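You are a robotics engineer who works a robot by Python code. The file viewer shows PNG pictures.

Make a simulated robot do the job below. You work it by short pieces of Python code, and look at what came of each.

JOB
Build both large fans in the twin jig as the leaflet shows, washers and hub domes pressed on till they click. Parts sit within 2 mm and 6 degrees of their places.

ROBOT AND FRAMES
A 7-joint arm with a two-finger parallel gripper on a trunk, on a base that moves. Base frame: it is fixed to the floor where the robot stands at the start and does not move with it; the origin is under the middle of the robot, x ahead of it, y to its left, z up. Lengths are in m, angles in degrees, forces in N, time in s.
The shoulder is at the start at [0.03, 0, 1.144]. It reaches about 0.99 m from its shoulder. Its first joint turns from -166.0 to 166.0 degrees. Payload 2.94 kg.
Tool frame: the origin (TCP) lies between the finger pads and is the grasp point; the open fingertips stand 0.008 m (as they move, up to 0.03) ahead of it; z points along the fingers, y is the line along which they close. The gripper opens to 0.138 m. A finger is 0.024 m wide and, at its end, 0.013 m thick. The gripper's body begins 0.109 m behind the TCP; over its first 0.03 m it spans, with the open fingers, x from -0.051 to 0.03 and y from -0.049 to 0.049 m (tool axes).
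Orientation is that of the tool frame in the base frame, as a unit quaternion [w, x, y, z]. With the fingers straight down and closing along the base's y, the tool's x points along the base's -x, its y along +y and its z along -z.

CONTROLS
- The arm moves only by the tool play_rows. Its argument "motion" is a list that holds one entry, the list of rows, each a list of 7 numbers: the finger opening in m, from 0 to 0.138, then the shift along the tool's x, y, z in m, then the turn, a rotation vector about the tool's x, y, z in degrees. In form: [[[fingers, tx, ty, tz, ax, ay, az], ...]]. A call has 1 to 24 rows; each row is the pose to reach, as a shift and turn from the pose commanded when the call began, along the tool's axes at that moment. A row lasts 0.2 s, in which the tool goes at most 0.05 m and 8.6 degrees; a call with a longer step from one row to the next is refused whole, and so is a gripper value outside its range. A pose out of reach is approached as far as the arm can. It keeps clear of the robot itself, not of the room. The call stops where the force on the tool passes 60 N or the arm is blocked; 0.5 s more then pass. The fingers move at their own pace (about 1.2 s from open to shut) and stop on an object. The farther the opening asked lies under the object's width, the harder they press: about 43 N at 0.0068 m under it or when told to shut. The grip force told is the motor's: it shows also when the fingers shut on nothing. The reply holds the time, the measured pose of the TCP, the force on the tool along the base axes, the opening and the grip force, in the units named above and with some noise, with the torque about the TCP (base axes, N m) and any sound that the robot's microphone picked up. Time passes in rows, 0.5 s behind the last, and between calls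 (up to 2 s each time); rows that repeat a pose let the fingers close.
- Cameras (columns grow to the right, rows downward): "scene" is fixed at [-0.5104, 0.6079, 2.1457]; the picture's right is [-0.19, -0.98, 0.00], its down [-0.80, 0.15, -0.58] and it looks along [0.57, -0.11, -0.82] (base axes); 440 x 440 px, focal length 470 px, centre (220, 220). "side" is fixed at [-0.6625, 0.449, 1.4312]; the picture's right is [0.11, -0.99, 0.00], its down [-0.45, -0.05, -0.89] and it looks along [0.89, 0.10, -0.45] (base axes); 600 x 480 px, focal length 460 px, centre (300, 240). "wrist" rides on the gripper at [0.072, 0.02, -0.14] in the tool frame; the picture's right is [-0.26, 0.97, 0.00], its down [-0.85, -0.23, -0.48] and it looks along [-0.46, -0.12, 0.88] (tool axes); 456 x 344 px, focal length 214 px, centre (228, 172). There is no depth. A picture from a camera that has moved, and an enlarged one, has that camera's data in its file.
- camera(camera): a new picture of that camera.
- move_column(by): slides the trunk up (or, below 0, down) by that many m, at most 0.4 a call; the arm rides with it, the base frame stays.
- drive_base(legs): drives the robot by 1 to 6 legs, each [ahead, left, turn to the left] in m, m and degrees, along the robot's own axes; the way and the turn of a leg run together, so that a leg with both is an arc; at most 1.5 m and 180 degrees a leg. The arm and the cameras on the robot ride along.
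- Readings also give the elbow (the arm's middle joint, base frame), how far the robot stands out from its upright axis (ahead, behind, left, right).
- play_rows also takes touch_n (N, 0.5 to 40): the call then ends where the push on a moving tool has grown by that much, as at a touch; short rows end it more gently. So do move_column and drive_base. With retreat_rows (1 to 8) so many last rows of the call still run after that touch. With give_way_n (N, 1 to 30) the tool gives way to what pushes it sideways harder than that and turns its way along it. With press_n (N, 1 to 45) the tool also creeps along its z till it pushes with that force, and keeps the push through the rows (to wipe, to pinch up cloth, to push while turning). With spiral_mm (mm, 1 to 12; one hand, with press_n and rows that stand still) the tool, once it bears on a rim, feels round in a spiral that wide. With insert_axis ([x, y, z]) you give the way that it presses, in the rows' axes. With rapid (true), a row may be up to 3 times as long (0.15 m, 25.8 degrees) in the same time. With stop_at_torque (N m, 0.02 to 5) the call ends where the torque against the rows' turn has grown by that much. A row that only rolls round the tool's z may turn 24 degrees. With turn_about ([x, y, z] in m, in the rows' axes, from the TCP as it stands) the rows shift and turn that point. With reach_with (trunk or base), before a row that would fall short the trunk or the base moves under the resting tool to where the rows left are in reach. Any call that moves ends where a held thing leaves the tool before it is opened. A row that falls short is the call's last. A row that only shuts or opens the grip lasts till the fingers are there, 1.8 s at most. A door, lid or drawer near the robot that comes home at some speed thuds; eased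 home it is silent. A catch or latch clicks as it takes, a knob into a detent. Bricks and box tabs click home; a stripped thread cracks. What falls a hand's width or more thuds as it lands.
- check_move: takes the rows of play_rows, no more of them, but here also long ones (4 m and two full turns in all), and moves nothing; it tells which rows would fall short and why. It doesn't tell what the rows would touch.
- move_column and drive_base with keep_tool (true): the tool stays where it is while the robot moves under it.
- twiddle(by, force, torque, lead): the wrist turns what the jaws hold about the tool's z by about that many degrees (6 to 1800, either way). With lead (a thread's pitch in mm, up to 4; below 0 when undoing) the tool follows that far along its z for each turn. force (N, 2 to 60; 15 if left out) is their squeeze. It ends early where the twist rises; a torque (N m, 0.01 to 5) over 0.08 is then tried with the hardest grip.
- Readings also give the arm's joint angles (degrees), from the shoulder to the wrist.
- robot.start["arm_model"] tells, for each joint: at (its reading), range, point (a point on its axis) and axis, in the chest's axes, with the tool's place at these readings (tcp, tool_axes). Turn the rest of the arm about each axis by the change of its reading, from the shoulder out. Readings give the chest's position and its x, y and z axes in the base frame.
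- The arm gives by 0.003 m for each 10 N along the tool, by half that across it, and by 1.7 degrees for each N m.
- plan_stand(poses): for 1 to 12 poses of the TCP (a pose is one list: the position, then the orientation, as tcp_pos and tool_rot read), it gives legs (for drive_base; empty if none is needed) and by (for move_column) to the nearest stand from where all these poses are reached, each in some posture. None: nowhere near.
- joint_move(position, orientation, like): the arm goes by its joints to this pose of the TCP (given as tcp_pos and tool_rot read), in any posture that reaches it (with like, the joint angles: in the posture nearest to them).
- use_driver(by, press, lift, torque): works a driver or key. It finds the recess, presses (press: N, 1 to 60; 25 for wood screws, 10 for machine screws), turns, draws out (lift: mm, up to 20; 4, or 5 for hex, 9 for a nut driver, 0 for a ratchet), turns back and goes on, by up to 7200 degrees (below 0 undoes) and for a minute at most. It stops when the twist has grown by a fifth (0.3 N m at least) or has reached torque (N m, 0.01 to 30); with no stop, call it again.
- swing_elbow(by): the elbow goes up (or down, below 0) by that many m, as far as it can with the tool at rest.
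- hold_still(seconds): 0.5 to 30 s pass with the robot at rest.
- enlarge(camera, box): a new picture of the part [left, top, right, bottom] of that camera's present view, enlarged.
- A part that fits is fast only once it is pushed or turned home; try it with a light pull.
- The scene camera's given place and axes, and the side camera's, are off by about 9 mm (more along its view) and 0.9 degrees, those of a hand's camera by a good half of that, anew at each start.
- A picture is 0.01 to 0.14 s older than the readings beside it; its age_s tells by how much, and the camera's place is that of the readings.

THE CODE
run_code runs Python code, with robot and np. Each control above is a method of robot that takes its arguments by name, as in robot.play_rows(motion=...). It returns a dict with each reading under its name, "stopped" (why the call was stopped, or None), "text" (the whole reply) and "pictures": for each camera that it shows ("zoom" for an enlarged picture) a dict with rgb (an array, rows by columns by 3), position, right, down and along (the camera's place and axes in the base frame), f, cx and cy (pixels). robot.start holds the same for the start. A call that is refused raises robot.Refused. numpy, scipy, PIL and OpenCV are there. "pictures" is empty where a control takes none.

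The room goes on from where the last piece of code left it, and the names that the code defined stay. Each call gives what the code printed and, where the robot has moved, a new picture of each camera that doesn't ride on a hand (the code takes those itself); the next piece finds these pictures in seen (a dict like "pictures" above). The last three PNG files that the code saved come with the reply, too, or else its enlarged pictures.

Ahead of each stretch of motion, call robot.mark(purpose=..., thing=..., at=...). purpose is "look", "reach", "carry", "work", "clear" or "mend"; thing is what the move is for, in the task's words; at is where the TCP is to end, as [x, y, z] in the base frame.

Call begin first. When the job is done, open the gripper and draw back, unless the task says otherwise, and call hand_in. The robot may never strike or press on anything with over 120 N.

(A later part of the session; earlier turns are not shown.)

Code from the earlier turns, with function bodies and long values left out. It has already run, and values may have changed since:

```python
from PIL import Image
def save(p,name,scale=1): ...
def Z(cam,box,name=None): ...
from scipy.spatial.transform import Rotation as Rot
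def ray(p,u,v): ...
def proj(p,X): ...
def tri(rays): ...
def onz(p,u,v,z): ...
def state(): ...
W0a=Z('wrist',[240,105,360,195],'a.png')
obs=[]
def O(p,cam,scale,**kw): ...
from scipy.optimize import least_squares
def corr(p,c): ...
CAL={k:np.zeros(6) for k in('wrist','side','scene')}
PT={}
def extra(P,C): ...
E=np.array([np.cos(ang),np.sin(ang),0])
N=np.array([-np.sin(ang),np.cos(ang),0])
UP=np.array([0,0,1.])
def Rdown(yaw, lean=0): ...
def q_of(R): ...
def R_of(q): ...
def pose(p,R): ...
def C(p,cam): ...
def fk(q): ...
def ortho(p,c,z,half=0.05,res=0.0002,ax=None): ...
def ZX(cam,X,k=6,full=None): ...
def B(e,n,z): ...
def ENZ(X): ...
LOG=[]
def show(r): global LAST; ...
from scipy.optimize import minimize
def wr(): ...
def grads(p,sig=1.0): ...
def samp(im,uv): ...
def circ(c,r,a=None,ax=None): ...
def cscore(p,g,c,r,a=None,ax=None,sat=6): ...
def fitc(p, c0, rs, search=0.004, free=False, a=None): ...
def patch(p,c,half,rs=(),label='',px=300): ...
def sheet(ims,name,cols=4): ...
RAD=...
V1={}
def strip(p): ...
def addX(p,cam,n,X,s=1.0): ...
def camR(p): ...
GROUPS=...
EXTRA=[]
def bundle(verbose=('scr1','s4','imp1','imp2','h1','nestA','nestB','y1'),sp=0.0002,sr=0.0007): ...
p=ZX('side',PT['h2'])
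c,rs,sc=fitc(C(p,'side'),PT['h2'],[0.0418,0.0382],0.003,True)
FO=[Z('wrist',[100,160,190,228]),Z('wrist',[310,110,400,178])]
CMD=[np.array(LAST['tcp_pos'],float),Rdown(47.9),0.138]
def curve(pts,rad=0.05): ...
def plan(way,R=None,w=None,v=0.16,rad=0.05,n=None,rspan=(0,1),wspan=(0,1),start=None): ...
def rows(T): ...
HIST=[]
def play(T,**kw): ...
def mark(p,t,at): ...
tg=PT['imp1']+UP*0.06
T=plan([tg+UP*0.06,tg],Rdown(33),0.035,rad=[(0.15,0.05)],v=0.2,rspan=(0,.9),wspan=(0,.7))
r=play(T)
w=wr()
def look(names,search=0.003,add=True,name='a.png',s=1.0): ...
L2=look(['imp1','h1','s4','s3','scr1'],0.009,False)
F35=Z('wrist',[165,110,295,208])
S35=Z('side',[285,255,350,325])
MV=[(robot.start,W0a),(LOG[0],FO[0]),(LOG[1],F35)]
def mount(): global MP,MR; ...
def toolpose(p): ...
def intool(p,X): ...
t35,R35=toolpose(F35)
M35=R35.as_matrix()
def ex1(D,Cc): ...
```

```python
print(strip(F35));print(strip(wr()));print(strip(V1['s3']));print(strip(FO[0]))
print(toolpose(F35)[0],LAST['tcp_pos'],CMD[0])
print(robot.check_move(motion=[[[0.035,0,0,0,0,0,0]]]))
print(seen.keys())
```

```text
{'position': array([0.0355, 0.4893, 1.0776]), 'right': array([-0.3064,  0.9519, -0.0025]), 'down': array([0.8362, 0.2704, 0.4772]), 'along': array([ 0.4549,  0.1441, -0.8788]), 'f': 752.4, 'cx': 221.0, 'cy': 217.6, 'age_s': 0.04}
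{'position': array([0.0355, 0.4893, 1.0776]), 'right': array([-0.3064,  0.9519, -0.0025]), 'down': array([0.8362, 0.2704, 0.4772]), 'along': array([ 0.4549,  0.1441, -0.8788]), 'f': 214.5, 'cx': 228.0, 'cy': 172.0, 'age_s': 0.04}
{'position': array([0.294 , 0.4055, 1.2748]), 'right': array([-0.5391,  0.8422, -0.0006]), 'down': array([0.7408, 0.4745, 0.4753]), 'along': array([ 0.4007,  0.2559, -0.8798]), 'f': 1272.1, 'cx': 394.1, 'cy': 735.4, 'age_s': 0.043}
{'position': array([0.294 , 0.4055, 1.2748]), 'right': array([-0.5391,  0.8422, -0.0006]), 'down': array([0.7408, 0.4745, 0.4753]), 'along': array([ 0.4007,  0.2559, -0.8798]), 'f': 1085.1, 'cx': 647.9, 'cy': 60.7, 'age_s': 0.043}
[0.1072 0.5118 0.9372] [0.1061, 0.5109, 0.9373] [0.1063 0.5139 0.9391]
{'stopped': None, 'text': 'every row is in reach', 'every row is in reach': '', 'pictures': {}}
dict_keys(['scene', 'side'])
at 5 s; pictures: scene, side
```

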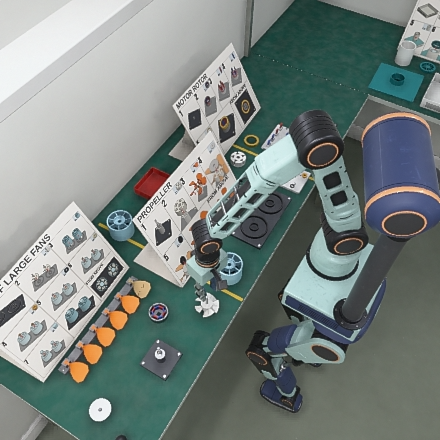

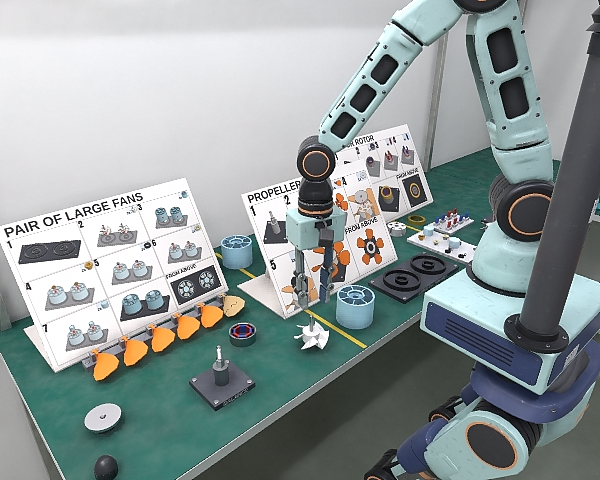

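```python
def now():
    w=wr();t,R=toolpose(w);return t,R,w
def sync():
    # take the camera's place as the hand's place; rows are relative anyway
    t,R,w=now();print('cam-cmd mm',ENZ(t-CMD[0])*1000,'cam-reading',ENZ(t-LAST['tcp_pos'])*1000,'rot',ENZ((R*CMD[1].inv()).as_rotvec(degrees=True)));return t,R,w
t,R,w=sync();OFF=t-CMD[0]
tg=PT['imp1']+UP*0.005
mark('reach','impeller',tg)
r=play(plan([tg-OFF+UP*0.03,tg-OFF],w=0.022,v=0.08,rad=0.02,wspan=(0,0.01)))
t,R,w=sync()
print(intool(w,PT['imp1'])*1000)
L3=look(['imp1','h1','s4','s3'],0.003,False)
F=Z('wrist',[165,130,295,228]);save(F,'b.png',2)
Z('side',[275,285,360,355],'c.png');
```

```text
cam-cmd mm [ 2.0406 -0.9948 -1.8435] cam-reading [ 0.2554  1.4511 -0.071 ] rot [-0.0098 -0.1743  0.0596]
t: 6.2
tcp_pos: [0.1093, 0.5181, 0.8828]
tool_rot: [0.0, -0.284, 0.959, -0.003]
wrist_force: [-0.9, 0.2, -0.8]
wrist_torque: [0.02, -0.03, 0.02]
width: 0.0217
grasp_force: 0.1
joint angles: [-37.1, 25.3, 5.6, 129.0, -5.6, 26.0, 62.0]
elbow: [0.1223, 0.3362, 1.4554]
joints allow a turn about the tool's z of: [170.0, -290.0]
trunk travel left (down, up): [-0.364, 0.089]
robot x, y, heading: [0.0842, 0.1292, 48.0]
stands out: [0.356, 0.283, 0.305, 0.283]
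chest position: [0.0884, 0.1281, 1.1436]
chest axes: [[0.6721, 0.7405, -0.0001], [-0.7405, 0.6721, -0.0001], [0.0, 0.0001, 1.0]]
ENZ [-0.2551  0.464   0.8828] yaw 32.99 z-axis [ 0.005  -0.0032 -1.    ]
meas-cmd mm,deg [ 0.1477  0.5155 -1.6912] [-0.1861 -0.289  -0.0076]
cam-cmd mm [ 1.1342  0.5494 -3.2412] cam-reading [ 0.9865  0.0339 -1.55  ] rot [-0.0427 -0.1131  0.0697]
[ 1.2291 -1.294   3.6052]
imp1 [ 0.3111 -1.2272] [2.503] 2.3
h1 [-0.833 -1.084] [41.4347 37.7776 19.1192 16.6325] 8.93
s4 [-1.8199 -0.7034] [4.1618] 2.53
s3 [-1.7569 -1.4182] [4.2655] 2.48
at 6 s; pictures: scene, side, a.png, b.png, c.png
```

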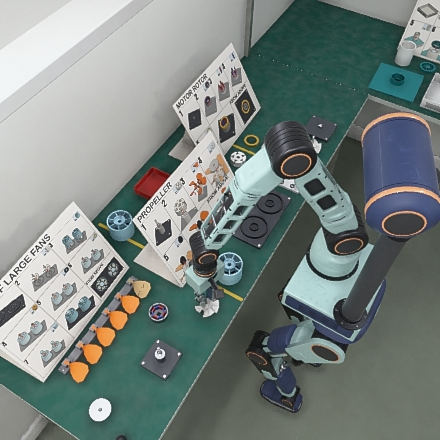

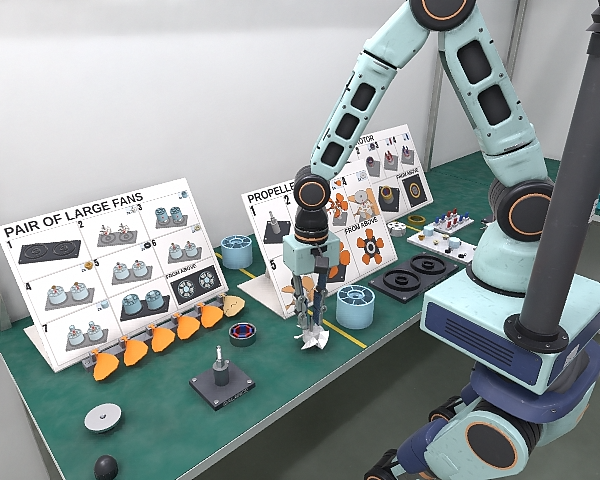

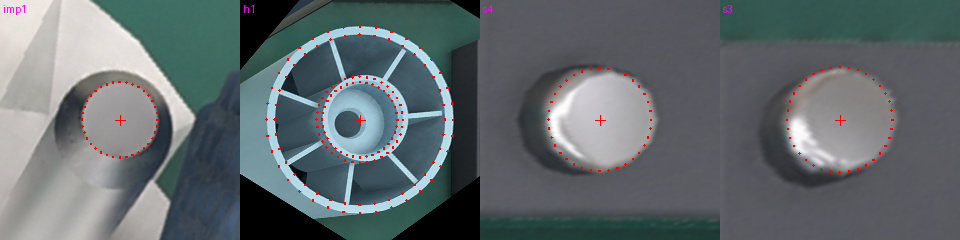

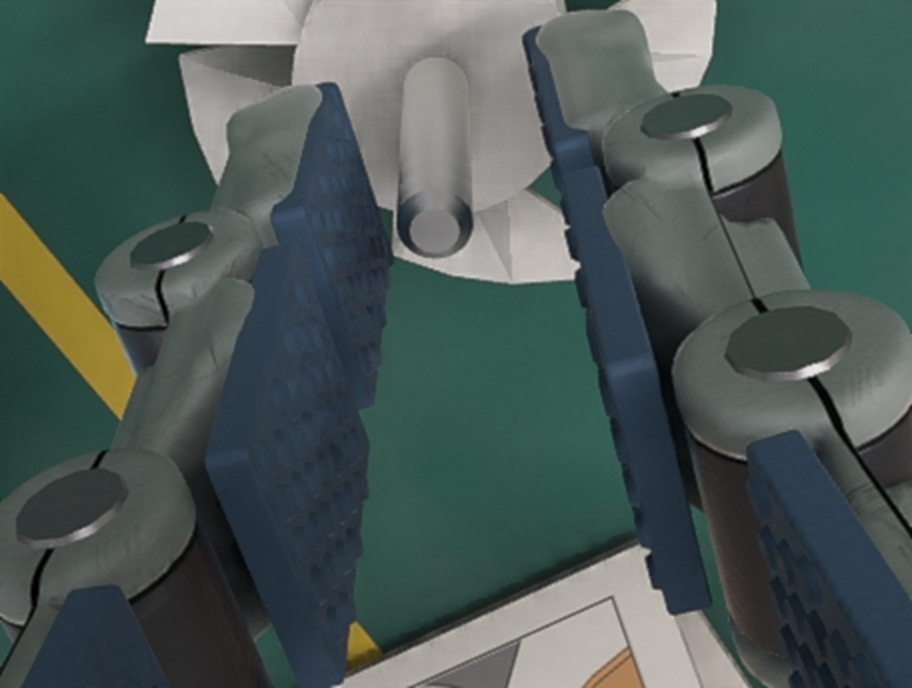

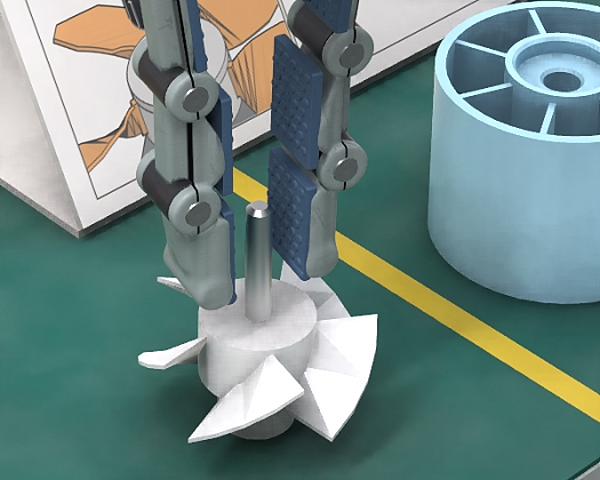

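```python
VIEW={};VCMD={}
def vkey(p): return tuple(np.round(p['position'],5))
def C(p,cam): return corr(p,CAL[cam]+(VIEW.get(vkey(p),0) if cam=='wrist' else 0))
def toolpose(p):
    p=corr(p,VIEW.get(vkey(p),np.zeros(6)));R=Rot.from_matrix(camR(p))*MR.inv();return np.array(p['position'])-R.apply(MP),R
def bundle(verbose=('scr1','s4','imp1','imp2','h1','nestA','nestB','y1'),sp=0.0008,sr=0.0013):
    from collections import Counter
    cnt=Counter(o['n'] for o in obs);names=sorted(n for n in cnt if cnt[n]>1)
    for n in names:
        if n not in PT: PT[n]=tri([ray(C(o['p'],o['cam']),*o['uv']) for o in obs if o['n']==n])[0]
    cams=['wrist','side','scene'];oo=[o for o in obs if o['n'] in names]
    views=[]
    for o in oo:
        if o['cam']=='wrist' and vkey(o['p']) not in views: views.append(vkey(o['p']))
    vi=np.array([views.index(vkey(o['p'])) if o['cam']=='wrist' else len(views) for o in oo])
    ci=np.array([cams.index(o['cam']) for o in oo]);pi=np.array([names.index(o['n']) for o in oo])
    R0=np.array([camR(o['p']) for o in oo]);t0=np.array([o['p']['position'] for o in oo]);ff=np.array([o['p']['f'] for o in oo]);cc=np.array([[o['p']['cx'],o['p']['cy']] for o in oo]);uv=np.array([o['uv'] for o in oo]);ss=np.array([o['s'] for o in oo])
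    first={k:list(vi).index(i) for i,k in enumerate(views)};MM=MR.as_matrix()
    nP=len(names);x0=np.concatenate([CAL[c] for c in cams]+[PT[n] for n in names]+[VIEW.get(k,np.zeros(6)) for k in views])
    pri=np.array([0.01,0.01,0.01,0.006,0.006,0.012])*np.array([[0.55],[1],[1]])
    def f(x):
        Cc=x[:18].reshape(3,6);P=x[18:18+3*nP].reshape(-1,3);Vv=np.vstack([x[18+3*nP:].reshape(-1,6),np.zeros(6)])
        c=Cc[ci]+Vv[vi]
        d=np.einsum('nij,ni->nj',R0,P[pi]-t0)-c[:,3:];d=Rot.from_rotvec(c[:,:3]).inv().apply(d)
        res=((cc+ff[:,None]*d[:,:2]/d[:,2:]-uv)/ss[:,None]).ravel()
        D=dict(zip(names,P));e=[]
        def tp(k):
            v=Vv[views.index(k)];j=first[k];M=R0[j]@Rot.from_rotvec(v[:3]).as_matrix()@MM.T
            return t0[j]+R0[j]@v[3:]-M@MP,M
        for g in GROUPS:
            g=[a for a in g if a in D];e+=[(D[a][2]-D[g[0]][2])/0.00015 for a in g[1:]]
        for fn in EXTRA: e+=list(fn(D,tp))
        return np.concatenate([res,(Cc/pri).ravel(),(Vv[:-1]/np.array([sr]*3+[sp]*3)).ravel(),e])
    s=least_squares(f,x0,x_scale=0.01,loss='soft_l1',f_scale=2,max_nfev=40)
    for i,c in enumerate(cams): CAL[c]=s.x[6*i:6*i+6]
    sd=np.sqrt(np.diag(np.linalg.inv(s.jac.T@s.jac)))
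    for i,n in enumerate(names): PT[n]=s.x[18+3*i:21+3*i]
    for k,v in zip(views,s.x[18+3*nP:].reshape(-1,6)): VIEW[k]=v
    if verbose:
        print('wrist',CAL['wrist']*1000,np.round(sd[:6]*1000,2))
        for i,n in enumerate(names):
            if verbose is True or n in verbose: print(n,ENZ(PT[n]),np.round(sd[18+3*i:21+3*i]*1000,2))
        for k in views[-6:]:
            if k in VCMD:
                t,R=toolpose(oo[first[k]]['p']);print('view',views.index(k),'true-cmd',np.round(ENZ(t-VCMD[k][0])*1000,2),np.round(ENZ((R*VCMD[k][1].inv()).as_rotvec(degrees=True)),2),'corr',np.round(VIEW[k]*1000,1))
        print('bad',[(o['cam'],int(vi[i]),o['n'],np.round(s.fun[2*i:2*i+2],1).tolist()) for i,o in enumerate(oo) if np.linalg.norm(s.fun[2*i:2*i+2])>2.5])
def ex1(D,tp):
    t,M=tp(vkey(F35));g=lambda n:(D[n]-t)@M
    a,b=g('pinP'),g('pinM');c,d,e,f,h=g('padMp'),g('padMm'),g('padMp2'),g('padMm2'),g('padPp')
    return [(a[0]-b[0])/1e-4,(a[1]+b[1])/3e-4,(a[2]-b[2])/2e-4,(c[0]+d[0])/3e-4,(e[0]+f[0])/3e-4,(c[1]-d[1])/3e-4,(c[2]-d[2])/3e-4,(e[2]-f[2])/3e-4,(c[2]-0.0295)/5e-4]
EXTRA[:]=[ex1]
VCMD[vkey(w)]=(CMD[0].copy(),CMD[1]);VCMD[vkey(F35)]=(T[-1][0],T[-1][1]);VCMD[vkey(FO[0])]=(np.array(LOG[0]['tcp_pos']),Rdown(47.9))
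for n in ('imp1','h1','s4','s3'): addX(L3[n][0],'wrist',n,L3[n][1],2 if n!='imp1' else 0.7)
bundle()
print(intool(w,PT['imp1'])*1000)
pc=C(F,'wrist');t,R=toolpose(F)
def onplane_tool(p,uv,axis,val):
    o,d=ray(C(p,'wrist'),*uv);t,R=toolpose(p);o=R.inv().apply(o-t);d=R.inv().apply(d);return o+d*(val-o[axis])/d[axis]
px=intool(F35,PT['pinP'])[0];print(intool(F35,PT['pinP']))
for uv in ((685,115),(170,242)): print(onplane_tool(F,np.array(uv)/2,0,px)*1000)
```

```text
wrist [-10.3168   3.3845   4.2592  -2.2662   0.4451   8.7064] [2.1  1.79 1.61 0.36 0.52 1.15]
h1 [-0.1127  0.4635  0.8615] [0.81 0.59 1.17]
imp1 [-0.2532  0.4619  0.8764] [0.75 0.65 1.23]
imp2 [0.529  0.4572 0.8764] [1.92 1.34 1.23]
nestA [0.2055 0.4755 0.8174] [1.23 0.94 1.36]
nestB [0.0849 0.4757 0.8174] [1.08 0.85 1.35]
s4 [0.0268 0.4252 0.8106] [0.87 0.65 1.21]
scr1 [0.2612 0.5242 0.8106] [1.23 0.91 1.21]
y1 [-0.1682  0.3796  0.7973] [1.11 0.69 1.36]
view 1 true-cmd [ 0.65 -0.5  -0.24] [-0.01 -0.04 -0.07] corr [-0.6 -0.1  0.1 -0.3  0.4  0.6]
view 2 true-cmd [ 2.07 -1.85 -2.4 ] [-0.01 -0.13  0.06] corr [ 0.4  0.6  0.3 -0.6 -0.8  0.1]
view 3 true-cmd [ 0.73  0.59 -2.6 ] [-0.04 -0.14  0.07] corr [-0.3 -0.4 -0.1  0.4  0.1 -0.7]
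bad []
[ 1.6688 -1.9038  5.5222]
[ 0.0131  0.0316 -0.0064]
[13.0935 24.5252 -7.3175]
[ 13.0935 -24.6128  -6.631 ]
at 6 s; pictures: none, as the robot has not moved
```

```python
def locate(names,search=0.004,name='a.png',keep=True,sig=None):
    # the hand's true pose from fixed landmarks
    L=look(names,search,False,name);p0=L[names[0]][0];k=vkey(p0)
    uv={n:proj(C(L[n][0],'wrist'),L[n][1]) for n in names}
    sg={n:(sig or {}).get(n,1.0) for n in names}
    f=lambda v:np.concatenate([(proj(corr(L[n][0],CAL['wrist']+v),PT[n])-uv[n])/sg[n] for n in names]+[v/np.array([0.0013]*3+[0.0008]*3)])
    s=least_squares(f,np.zeros(6),x_scale=0.001,loss='soft_l1',f_scale=2)
    if keep:
        for n in names: obs.append(dict(p=strip(L[n][0]),cam='wrist',n=n,uv=uv[n],s=sg[n]))
    VIEW[k]=s.x;VCMD[k]=(CMD[0].copy(),CMD[1]);t,R=toolpose(p0)
    print('res',np.round(s.fun,1));print('hand',ENZ(t),'true-cmd',np.round(ENZ(t-CMD[0])*1000,2),np.round(ENZ((R*CMD[1].inv()).as_rotvec(degrees=True)),2))
    return t,R,p0
d=PT['imp1']-t;d[2]=0
mark('reach','impeller',t+d)
r=play(plan([CMD[0]+d],n=2))
t,R,w=locate(['imp1','h1','s4','s3'],sig=dict(h1=2,s4=2,s3=2,imp1=0.7))
print(intool(w,PT['imp1'])*1000)
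```

```text
t: 6.9
tcp_pos: [0.1098, 0.5152, 0.8847]
tool_rot: [0.001, -0.284, 0.959, -0.001]
wrist_force: [-0.5, -0.9, 0.3]
wrist_torque: [0.0, 0.0, -0.03]
width: 0.0217
grasp_force: 0.1
joint angles: [-37.2, 24.7, 5.6, 129.6, -5.6, 25.8, 62.1]
elbow: [0.1238, 0.3317, 1.454]
joints allow a turn about the tool's z of: [170.0, -290.0]
trunk travel left (down, up): [-0.364, 0.089]
robot x, y, heading: [0.0842, 0.1292, 48.0]
stands out: [0.353, 0.283, 0.303, 0.283]
chest position: [0.0884, 0.1279, 1.1436]
chest axes: [[0.6721, 0.7405, 0.0001], [-0.7405, 0.6721, 0.0001], [0.0, -0.0001, 1.0]]
ENZ [-0.2528  0.4621  0.8847] yaw 32.99 z-axis [ 0.0028  0.0006 -1.    ]
meas-cmd mm,deg [1.0426 0.7814 0.2088] [ 0.0343 -0.1584 -0.0076]
imp1 [-0.263   0.0055] [2.5261] 2.42
h1 [-0.2766 -0.0609] [41.807  38.1476 19.2612 16.7953] 8.91
s4 [-0.5942 -0.0489] [4.2214] 2.48
s3 [-0.4711 -0.1408] [4.3221] 2.47
res [-0.1 -0.   0.2 -0.  -0.1  0.1  0.1  0.1 -0.1 -0.1 -0.2 -0.3  0.1 -0. ]
hand [-0.2532  0.4616  0.8835] true-cmd [ 0.67  0.29 -0.97] [ 0.09 -0.05  0.07]
[-0.294   0.0308  7.1395]
at 7 s; pictures: scene, side, a.png
```

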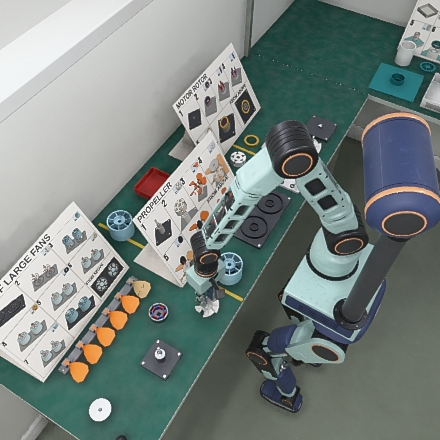

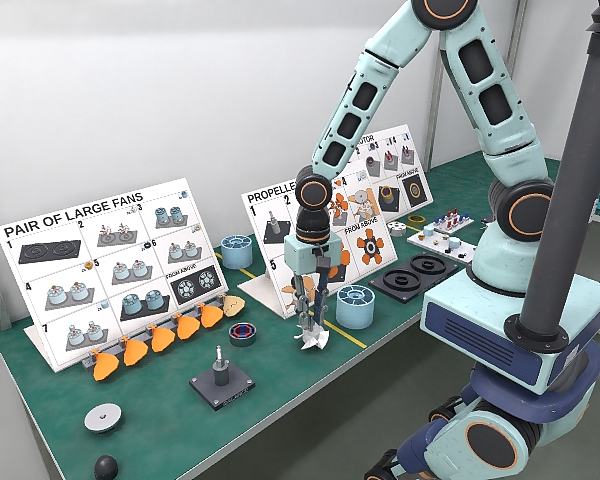

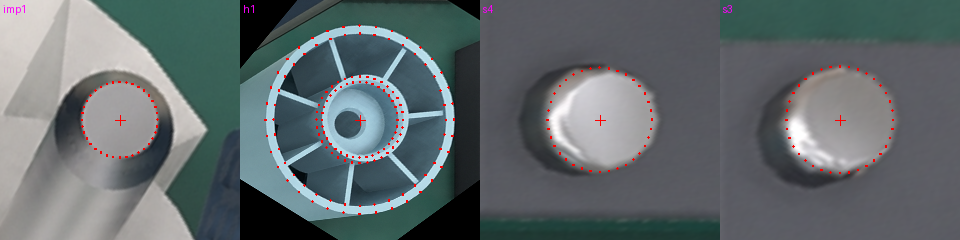

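```python
def grip(w): return play([(CMD[0].copy(),CMD[1],w)])
r=grip(0.003)
t,R,w=locate(['h1','s4','s3'],sig=dict(h1=2,s4=2,s3=2),keep=False)
F=Z('wrist',[175,120,285,203]);save(F,'b.png',2)
Z('side',[275,285,360,355],'c.png');
c,rs,sc=fitc(C(F,'wrist'),PT['imp1'],[0.0025],0.003,True);print(intool(F,c)*1000,rs,sc)
```

```text
t: 8.0
tcp_pos: [0.1097, 0.5152, 0.8845]
tool_rot: [0.001, -0.284, 0.959, -0.001]
wrist_force: [-0.1, 0.0, -0.6]
mean force: [0.09, -0.01, -0.12]
wrist_torque: [-0.02, -0.03, -0.05]
width: 0.008
grasp_force: 36.7
joint angles: [-37.2, 24.8, 5.6, 129.6, -5.6, 25.8, 62.1]
elbow: [0.1238, 0.3317, 1.454]
joints allow a turn about the tool's z of: [170.0, -290.0]
trunk travel left (down, up): [-0.364, 0.089]
robot x, y, heading: [0.0842, 0.1292, 48.0]
stands out: [0.353, 0.283, 0.303, 0.283]
chest position: [0.0884, 0.128, 1.1436]
chest axes: [[0.6721, 0.7405, 0.0], [-0.7405, 0.6721, 0.0], [0.0, 0.0, 1.0]]
ENZ [-0.2529  0.4621  0.8845] yaw 32.99 z-axis [ 0.0028  0.0006 -1.    ]
meas-cmd mm,deg [0.9668 0.7162 0.0088] [ 0.0343 -0.1584 -0.0076]
h1 [-0.132  -0.0669] [41.8388 38.1477 19.3093 16.8286] 8.96
s4 [-0.3297 -0.0484] [4.2146] 2.61
s3 [-0.4257 -0.1135] [4.2827] 2.55
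res [ 0.1 -0.1  0.   0.  -0.1  0.1 -0.1 -0.1 -0.  -0.   0.1 -0.1]
hand [-0.2534  0.4617  0.8834] true-cmd [ 0.5   0.32 -1.05] [ 0.08 -0.05  0.06]
[-0.3932 -0.1217  7.064 ] [(np.float64(0.0024996369187787783), 0)] 1.9656720686633744
at 8 s; pictures: scene, side, a.png, b.png, c.png
```

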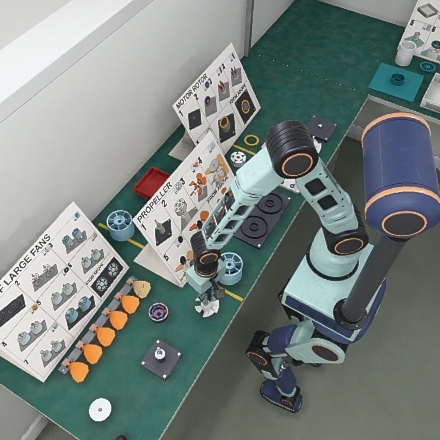

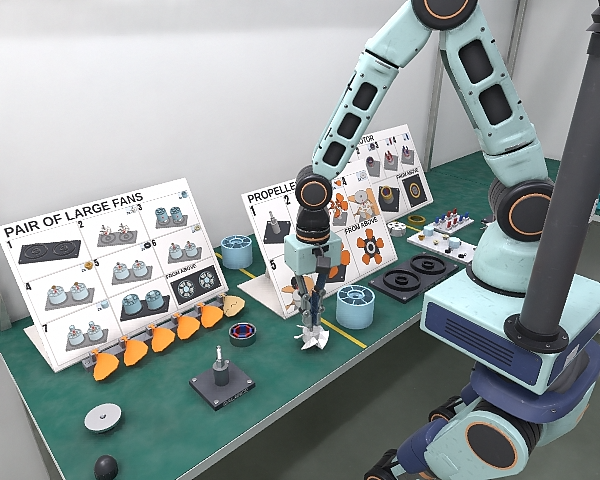

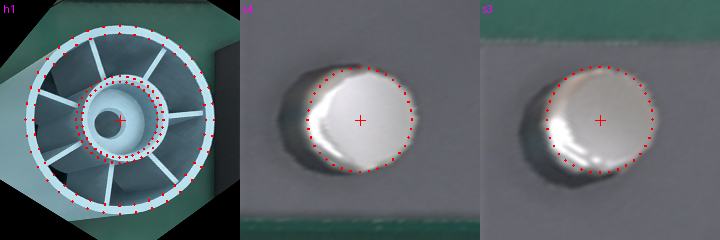

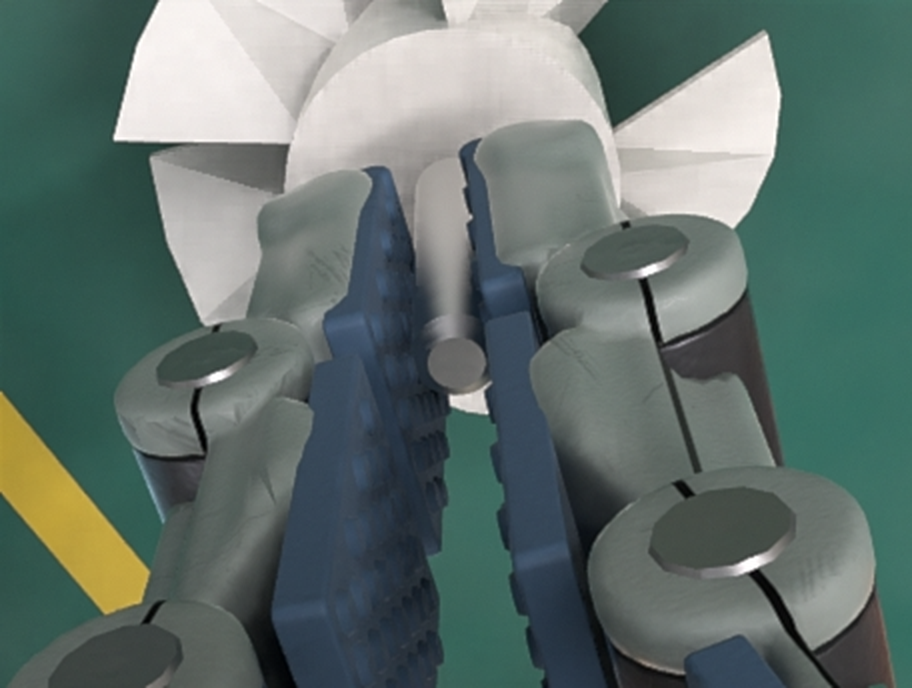

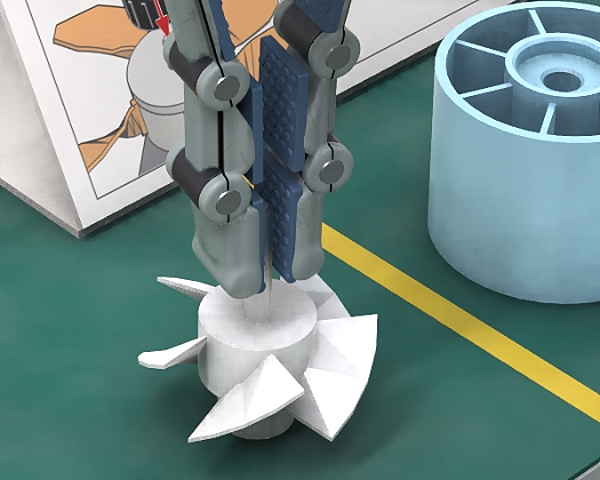

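```python
def plan(way,R=None,w=None,v=0.18,rad=0.05,n=None,rspan=(0,1),wspan=(0,0.001),start=None,tail=4.0):
    p0,R0,w0=start or CMD;R=R0 if R is None else R;w=w0 if w is None else w
    P=curve([p0]+list(way),rad);s=np.r_[0,np.cumsum(np.linalg.norm(np.diff(P,axis=0),axis=1))];L=s[-1]
    rv=(R0.inv()*R).as_rotvec();fixed=n is not None;n=n or 2
    sm=lambda x:np.clip(x,0,1)**2*(3-2*np.clip(x,0,1))
    while True:
        k=np.arange(n)+0.5;vel=np.minimum(1,k/2.5)*sm((n-k)/tail);u=np.cumsum(vel)/vel.sum()
        fr=lambda sp:np.clip((u-sp[0])/(sp[1]-sp[0]),0,1)
        if np.diff(np.r_[0,u]).max()*L<(0.048 if fixed else min(0.048,v*0.2)) and np.diff(np.r_[0,fr(rspan)]).max()*np.degrees(np.linalg.norm(rv))<8.2: break
        n+=1
    return [(np.array([np.interp(a*L,s,P[:,j]) for j in range(3)]),R0*Rot.from_rotvec(rv*b),w0+(w-w0)*c) for a,b,c in zip(u,fr(rspan),fr(wspan))]
FG=F;INH=intool(F,c)
# hub top height from the open-finger picture
pc=C(F35,'wrist');best=[]
g=grads(pc,1.0)
for z in np.arange(0.828,0.838,0.0005):
    cc,rs,sc=fitc(pc,np.r_[PT['imp1'][:2],z],[0.018],0.002,True);best.append((np.linalg.norm(cc[:2]-PT['imp1'][:2]),z,rs[0][0]))
print(sorted(best)[:2])
tg=PT['nestB']+UP*(0.0865+0.012);a=CMD[0].copy();a[2]=0.975;b=tg.copy();b[2]=0.975
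T=plan([a,b,tg],Rdown(65.7),rad=0.05,v=0.2,rspan=(0.1,0.85))
print(len(T),robot.check_move(motion=rows(T))['text'])
mark('carry','impeller',tg);r=play(T)
w=wr();save(w,'b.png',2)
t,R,w=locate(['scr1','scr2','s3','s4','h1'],sig=dict(h1=2,s4=2,s3=2,scr1=2,scr2=2),keep=False)
save(ZX('side',PT['nestB']+UP*0.03,6),'c.png',1.5)
```

```text
[(np.float64(6.54727450200746e-05), np.float64(0.8359999999999991), np.float64(0.018141604652773664)), (np.float64(9.358061738512808e-05), np.float64(0.836499999999999), np.float64(0.018102317184401442))]
15 every row is in reach
t: 11.5
tcp_pos: [0.3743, 0.3043, 0.9174]
tool_rot: [-0.001, -0.541, 0.841, 0.0]
wrist_force: [0.1, 0.6, -1.2]
wrist_torque: [-0.01, 0.02, -0.01]
width: 0.008
grasp_force: 36.4
joint angles: [5.5, 14.0, -13.0, 139.4, 6.8, 27.2, -42.0]
elbow: [0.2002, 0.224, 1.4848]
joints allow a turn about the tool's z of: [270.0, -200.0]
trunk travel left (down, up): [-0.364, 0.089]
robot x, y, heading: [0.0842, 0.1292, 48.0]
stands out: [0.376, 0.283, 0.283, 0.283]
chest position: [0.0884, 0.128, 1.1436]
chest axes: [[0.6721, 0.7405, -0.0001], [-0.7405, 0.6721, 0.0], [0.0, 0.0, 1.0]]
ENZ [0.0852 0.4748 0.9174] yaw 65.50 z-axis [-0.0006 -0.0019 -1.    ]
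meas-cmd mm,deg [ 0.2888 -0.8679  1.5411] [-0.1099  0.0324 -0.1951]
scr1 [ 0.3917 -0.2099] [4.2096] 2.64
scr2 [0.3557 0.13  ] [4.1616] 2.65
s3 [0.8391 0.1406] [4.1011] 2.8
s4 [0.7501 0.0279] [3.9009] 2.85
h1 [0.7714 0.2099] [42.1238 38.3489 17.2538 17.2547] 6.3
res [ 0.   0.4 -0.2 -0.2  0.4 -0.3  0.2  0.3 -0.1 -0.2  0.   0.1 -0.1  0.7  0.  -0.4]
hand [0.0844 0.4747 0.9159] true-cmd [-0.54 -0.98  0.03] [-0.17  0.13 -0.09]
at 11 s; pictures: scene, side, b.png, a.png, c.png
```

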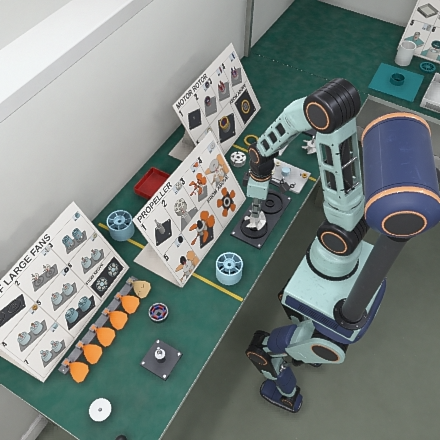

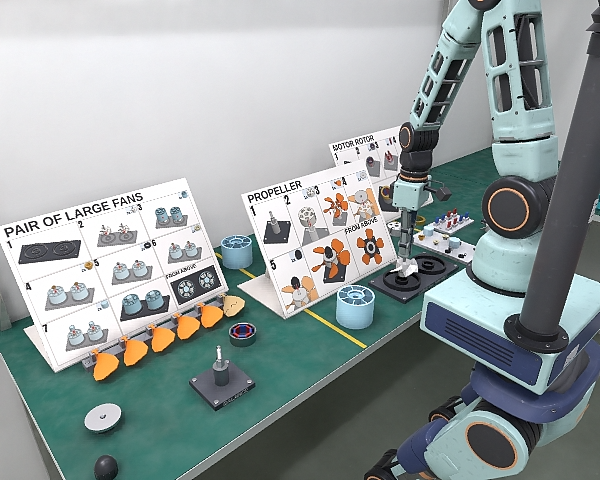

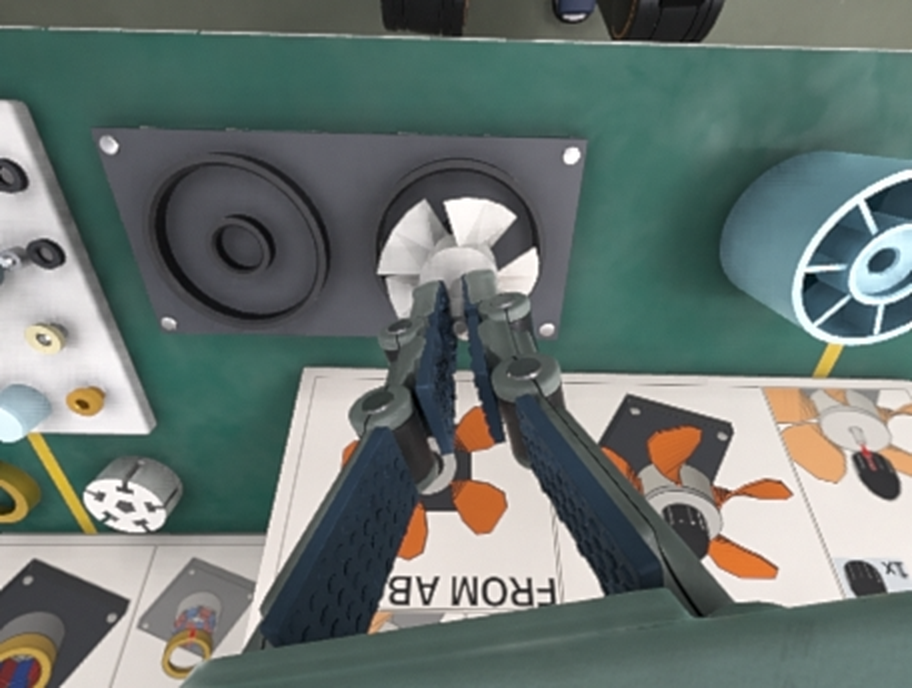

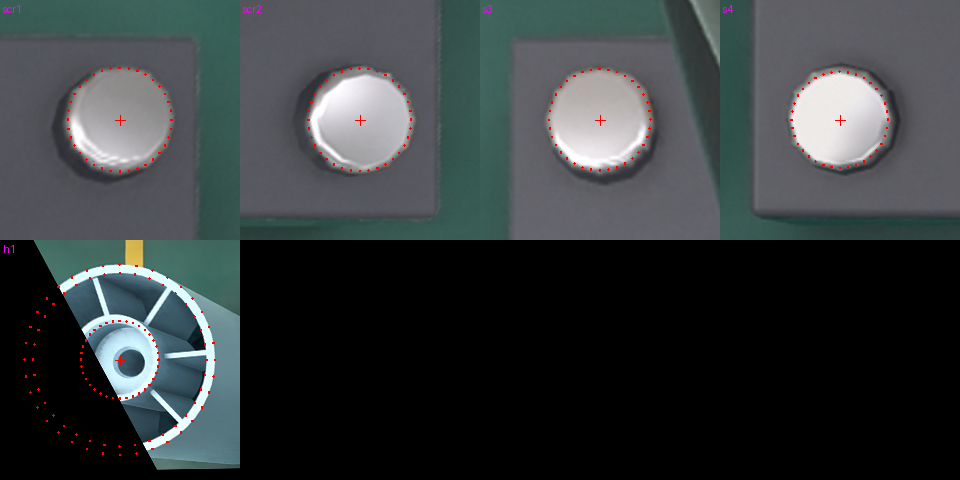

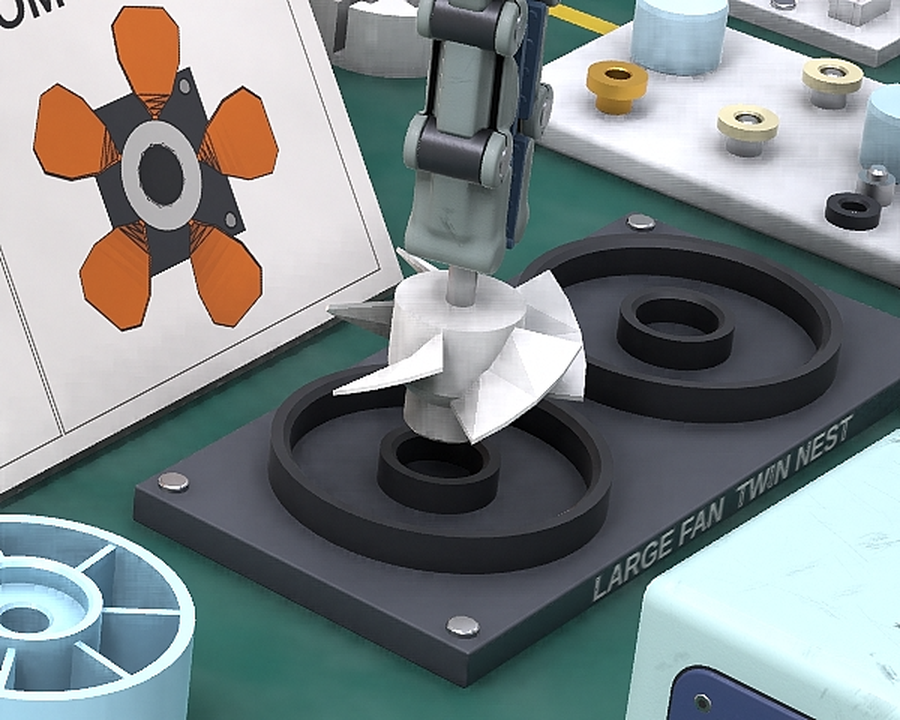

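```python
L=look(['scr1','scr2','s3','s4','bushA','wash1'],0.002,True,s=1.5)
bundle()
def ringfit(p,c0,rs,h=0.008,search=0.002,arc=None):
    # rs: (radius, +1 outer wall / -1 inner wall); top edges all round, foot edges where seen
    o=p['position'];a=np.linspace(0,2*np.pi,160,endpoint=False)
    if arc is not None: a=np.radians(np.linspace(arc[0],arc[1],100))
    nr=np.cos(a)[:,None]*E+np.sin(a)[:,None]*N
    vis=[a[sg*np.einsum('ij,ij->i',nr,o-(c0+r*nr))>0.03] for r,sg in rs]
    def f(x,g):
        c=c0+(x[0]*E+x[1]*N)/1000;s=0
        for k,(r,sg) in enumerate(rs):
            s+=cscore(p,g,c,r+x[3+k]/1000,a)*len(a)
            if len(vis[k]): s+=cscore(p,g,c-UP*(h+x[2]/1000),r+x[3+k]/1000,vis[k])*len(vis[k])
        return -s/len(a)
    n=3+len(rs);x=np.zeros(n)
    for sig in (3,1.8,1.0):
        s=minimize(f,x,args=(grads(p,sig),),method='Nelder-Mead',options=dict(initial_simplex=x+np.vstack([np.zeros(n),np.eye(n)*0.15*sig]),xatol=0.005,fatol=1e-4));x=s.x
    return c0+(x[0]*E+x[1]*N)/1000,[r+x[3+k]/1000 for k,(r,sg) in enumerate(rs)],h+x[2]/1000,-s.fun
def bright(p,k=2): q=dict(p);q['rgb']=np.clip(np.asarray(p['rgb']).astype(float)*k,0,255);return q
RS=[(0.0125,-1),(0.0165,1),(0.043,-1),(0.047,1)]
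ims=[];NV={}
for cam,n,k,rs,arc in [('wrist','nestA',3.2,RS,None),('wrist','nestB',3.2,RS[2:],(190,350)),('side','nestA',6,RS,None),('side','nestB',6,RS,(110,320)),('scene','nestA',6,RS,None),('scene','nestB',6,RS[2:],(90,320))]:
    p0=ZX(cam,PT[n],k);p=C(p0,cam);c,rr,h,sc=ringfit(p,PT[n],rs,arc=arc);print(cam,n,ENZ(c),np.array(rr)*1000,h*1000,sc);NV[cam,n]=(p0,c)
    ims.append(patch(bright(p),c,0.053,rr,cam+n,400))
sheet(ims,'a.png',3)
print([ENZ(PT[n]) for n in('scr1','scr2','s3','s4')],ENZ(np.mean([PT[n] for n in('scr1','scr2','s3','s4')],0)))
F=Z('wrist',[175,120,285,203])
Image.fromarray(np.hstack([FG['rgb'],F['rgb']]).astype(np.uint8)).save('b.png')
```

```text
scr1 [-0.0285 -0.1615] [4.2123] 2.64
scr2 [-0.04    0.0568] [4.1654] 2.64
s3 [0.184  0.1607] [4.1168] 2.85
s4 [ 0.0625 -0.1001] [3.8878] 2.85
bushA [-0.3908 -0.536 ] [9.9316 4.1506] 4.56
wash1 [ 0.1402 -0.1164] [9.7492] 1.71
wrist [-10.6759   3.1968   4.0919  -2.2103   0.4117   8.8435] [1.8  1.58 1.46 0.34 0.49 1.11]
h1 [-0.1125  0.4637  0.8611] [0.67 0.51 1.07]
imp1 [-0.2532  0.4621  0.8762] [0.66 0.55 1.16]
imp2 [0.5295 0.4573 0.8762] [1.68 1.21 1.17]
nestA [0.2059 0.4757 0.817 ] [1.05 0.85 1.26]
nestB [0.0853 0.4759 0.817 ] [0.91 0.77 1.26]
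s4 [0.0271 0.4253 0.8102] [0.68 0.55 1.09]
scr1 [0.2616 0.5244 0.8102] [0.95 0.78 1.1 ]
y1 [-0.1681  0.3798  0.797 ] [1.01 0.62 1.26]
view 1 true-cmd [ 0.78 -0.46 -0.29] [-0.01 -0.04 -0.07] corr [-0.6 -0.1  0.2 -0.4  0.5  0.7]
view 2 true-cmd [ 1.99 -1.84 -2.5 ] [-0.01 -0.12  0.06] corr [ 0.4  0.7  0.4 -0.5 -0.9  0.2]
view 3 true-cmd [ 0.67  0.63 -2.71] [-0.04 -0.13  0.06] corr [-0.2 -0.3 -0.1  0.5  0.1 -0.5]
view 4 true-cmd [ 0.61  0.33 -1.08] [ 0.09 -0.04  0.07] corr [-0.  -0.  -0.1 -0.1  0.1  0.1]
view 5 true-cmd [-0.3  -0.93 -0.02] [-0.16  0.12 -0.09] corr [-0.1  0.  -0.3  0.4  0.  -0.2]
bad []
wrist nestA [0.2052 0.4751 0.817 ] [12.3475 17.0001 42.7643 47.857 ] 9.502783713193972 9.742047172534678
wrist nestB [0.086  0.4738 0.817 ] [42.5266 45.8709] -2.606195665192235 2.6812203280006837
side nestA [0.2057 0.4755 0.817 ] [12.216  16.1692 43.3479 43.606 ] 9.494173569050817 10.5521929212022
side nestB [0.0871 0.4769 0.817 ] [13.7477 16.8637 45.3005 47.4725] 10.43857688977312 10.175020891786039
scene nestA [0.203  0.4738 0.817 ] [14.2843 14.7416 44.5639 44.7518] 9.748018112403207 10.211582571972531
scene nestB [0.0838 0.4747 0.817 ] [45.329  45.6716] 11.435761848249976 5.051090491521664
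[array([0.2616, 0.5244, 0.8102]), array([0.2612, 0.4244, 0.8102]), array([0.0275, 0.5256, 0.8102]), array([0.0271, 0.4253, 0.8102])] [0.1444 0.4749 0.8102]
at 11 s; pictures: a.png, b.png
```

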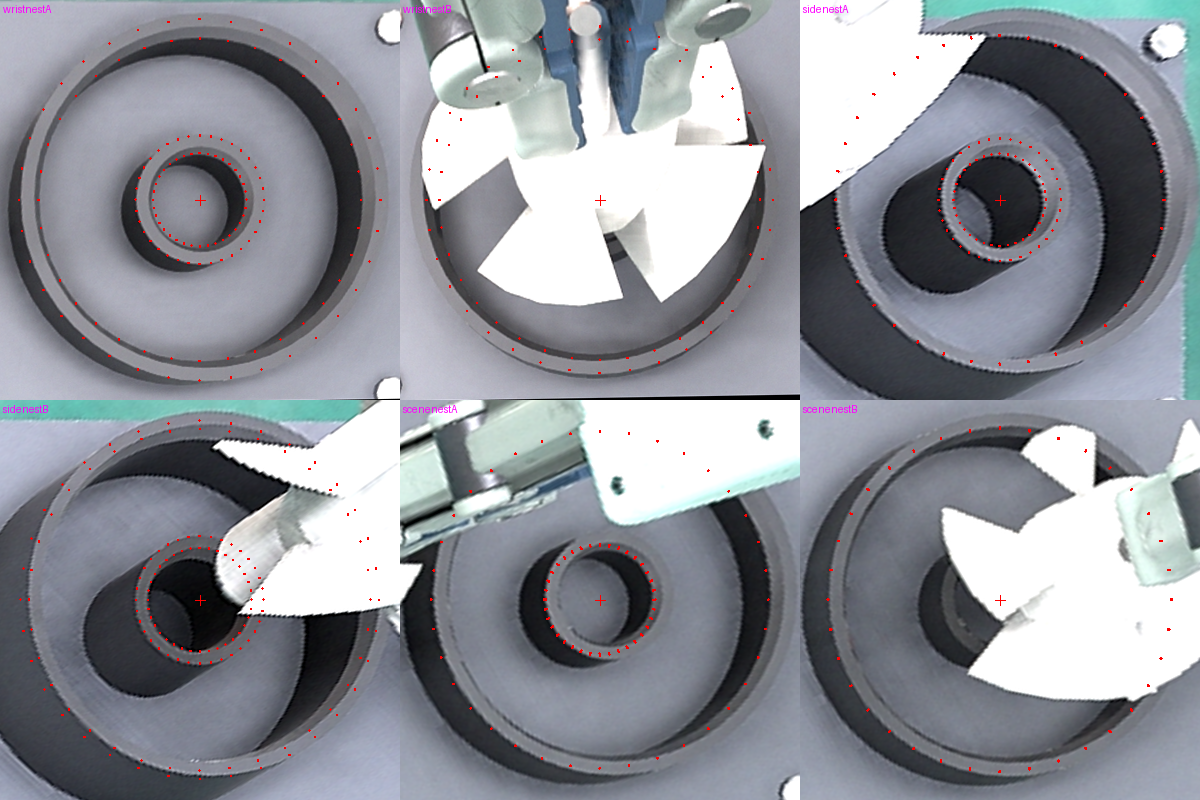

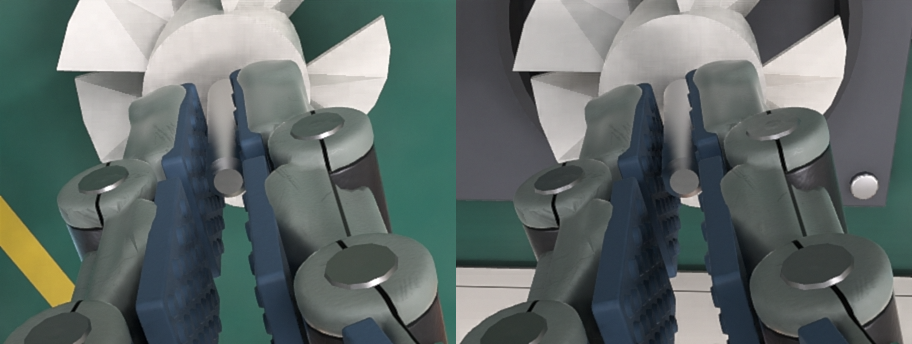

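```python
JC=np.mean([PT[n] for n in('scr1','scr2','s3','s4')],0);JD=PT['scr1']+PT['scr2']-PT['s3']-PT['s4'];JD[2]=0;JD/=np.linalg.norm(JD)
aa=np.linspace(0,2*np.pi,160,endpoint=False);nr=np.cos(aa)[:,None]*E+np.sin(aa)[:,None]*N
def nestfit(views,x0):
    data=[]
    for (p0,cam,n) in views:
        p=C(p0,cam);c0=PT[n];dv=lambda r:(p['position']-(c0+r*nr))*[1,1,0]
        data.append((p,n,[aa[sg*np.einsum('ij,ij->i',nr,dv(r))/np.linalg.norm(dv(r),axis=1)>0.3] for r,sg in RS]))
    def f(x,G):
        s=0
        for (p,n,vis),g in zip(data,G):
            c=B(*(x[0:2] if n=='nestA' else x[2:4]),0)/1000
            for k,(r,sg) in enumerate(RS):
                if not len(vis[k]): continue
                for z in (x[4],x[5] if sg>0 else x[6]): s+=cscore(p,g,c+UP*z/1000,x[7+k]/1000,vis[k])*len(vis[k])
        return -s/160
    x=np.array(x0,float)
    for sig in (2,1.0):
        G=[grads(dict(rgb=np.minimum(d[0]['rgb'],110)),sig) for d in data]
        s=minimize(f,x,args=(G,),method='L-BFGS-B',options=dict(eps=0.03,maxiter=40));x=s.x;print(x,s.fun)
    return x
x0=np.r_[ENZ(JC+JD*0.0603)[:2]*1000,ENZ(JC-JD*0.0603)[:2]*1000,808.2,819.2,817.5,12.3,16.3,42.8,46.8]
xn=nestfit([(NV[k][0],k[0],k[1]) for k in NV]+[(V1[n],'wrist',n) for n in('nestA','nestB')],x0);print(x0)
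```

```text
[204.305  474.6484  84.1853 475.269  808.4751 819.0617 817.8565  12.2018  16.8783  42.8113  47.3376] -36.60398937653231
[204.521  474.714   84.3964 475.1238 808.6622 818.9249 817.8457  12.118   17.0235  42.6973  47.7159] -45.721152586253396
[204.6636 474.6443  84.0648 475.1954 808.2    819.2    817.5     12.3     16.3     42.8     46.8   ]
at 11 s; pictures: none, as the robot has not moved
```

```python
NEST={'A':B(0.2045,0.4747,0.8086),'B':B(0.0843,0.47515,0.8086)};JC0=JC.copy()
def nest(k): return NEST[k]+np.mean([PT[n] for n in('scr1','scr2','s3','s4')],0)-JC0
t,R=toolpose(w);foot=t+R.apply([INH[0],INH[1],0.0863]);d=nest('B')-foot;print(ENZ(d)*1000)
tg=CMD[0]+d-UP*0.001
mark('carry','impeller',tg)
r=play(plan([tg+UP*0.015,tg],v=0.025,rad=0.003,tail=3),touch_n=5)
t,R,w=locate(['scr1','scr2','s3','s4'],sig=dict(h1=2,s4=2,s3=2,scr1=2,scr2=2),keep=False)
print('foot-nest',ENZ(t+R.apply([INH[0],INH[1],0.0863])-nest('B'))*1000)
save(ZX('side',PT['nestB']+UP*0.03,6),'c.png',1.5)
```

```text
[ -0.1419   0.2396 -20.9344]
t: 13.6
tcp_pos: [0.3745, 0.3051, 0.8963]
tool_rot: [-0.001, -0.541, 0.841, 0.0]
wrist_force: [0.2, -0.4, 0.0]
wrist_torque: [-0.01, 0.02, -0.02]
width: 0.008
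grasp_force: 36.4
joint angles: [7.0, 17.7, -11.5, 139.6, 8.8, 23.4, -43.8]
elbow: [0.2183, 0.2372, 1.4757]
joints allow a turn about the tool's z of: [270.0, -200.0]
trunk travel left (down, up): [-0.364, 0.089]
robot x, y, heading: [0.0842, 0.1292, 48.0]
stands out: [0.377, 0.283, 0.283, 0.283]
chest position: [0.0884, 0.128, 1.1436]
chest axes: [[0.6721, 0.7405, 0.0], [-0.7405, 0.6721, 0.0], [0.0, 0.0, 1.0]]
stopped in row 8: the force on the tool changed by as much as was asked; the commanded pose now lies on the row's line, as far along as the tool got
ENZ [0.0848 0.4755 0.8963] yaw 65.50 z-axis [-0.0006 -0.0019 -1.    ]
STOPPED stopped in row 8: the force on the tool changed by as much as was asked; the commanded pose now lies on the row's line, as far along as the tool got
scr1 [ 0.3378 -0.667 ] [4.2788] 2.61
scr2 [ 0.5031 -0.8072] [4.2031] 2.51
s3 [-0.3221 -0.831 ] [4.1513] 2.77
s4 [-0.2004 -1.3773] [3.9129] 2.83
res [ 0.1 -0.1  0.1 -0.4 -0.1 -0.1 -0.1  0.9 -0.3 -0.2  0.6 -0.1  0.8  1.2]
hand [0.085  0.4759 0.8954] true-cmd [ 0.12  0.4  -0.9 ] [-0.13  0.09 -0.06]
foot-nest [0.5283 1.0111 0.4994]
at 14 s; pictures: scene, side, a.png, c.png
```

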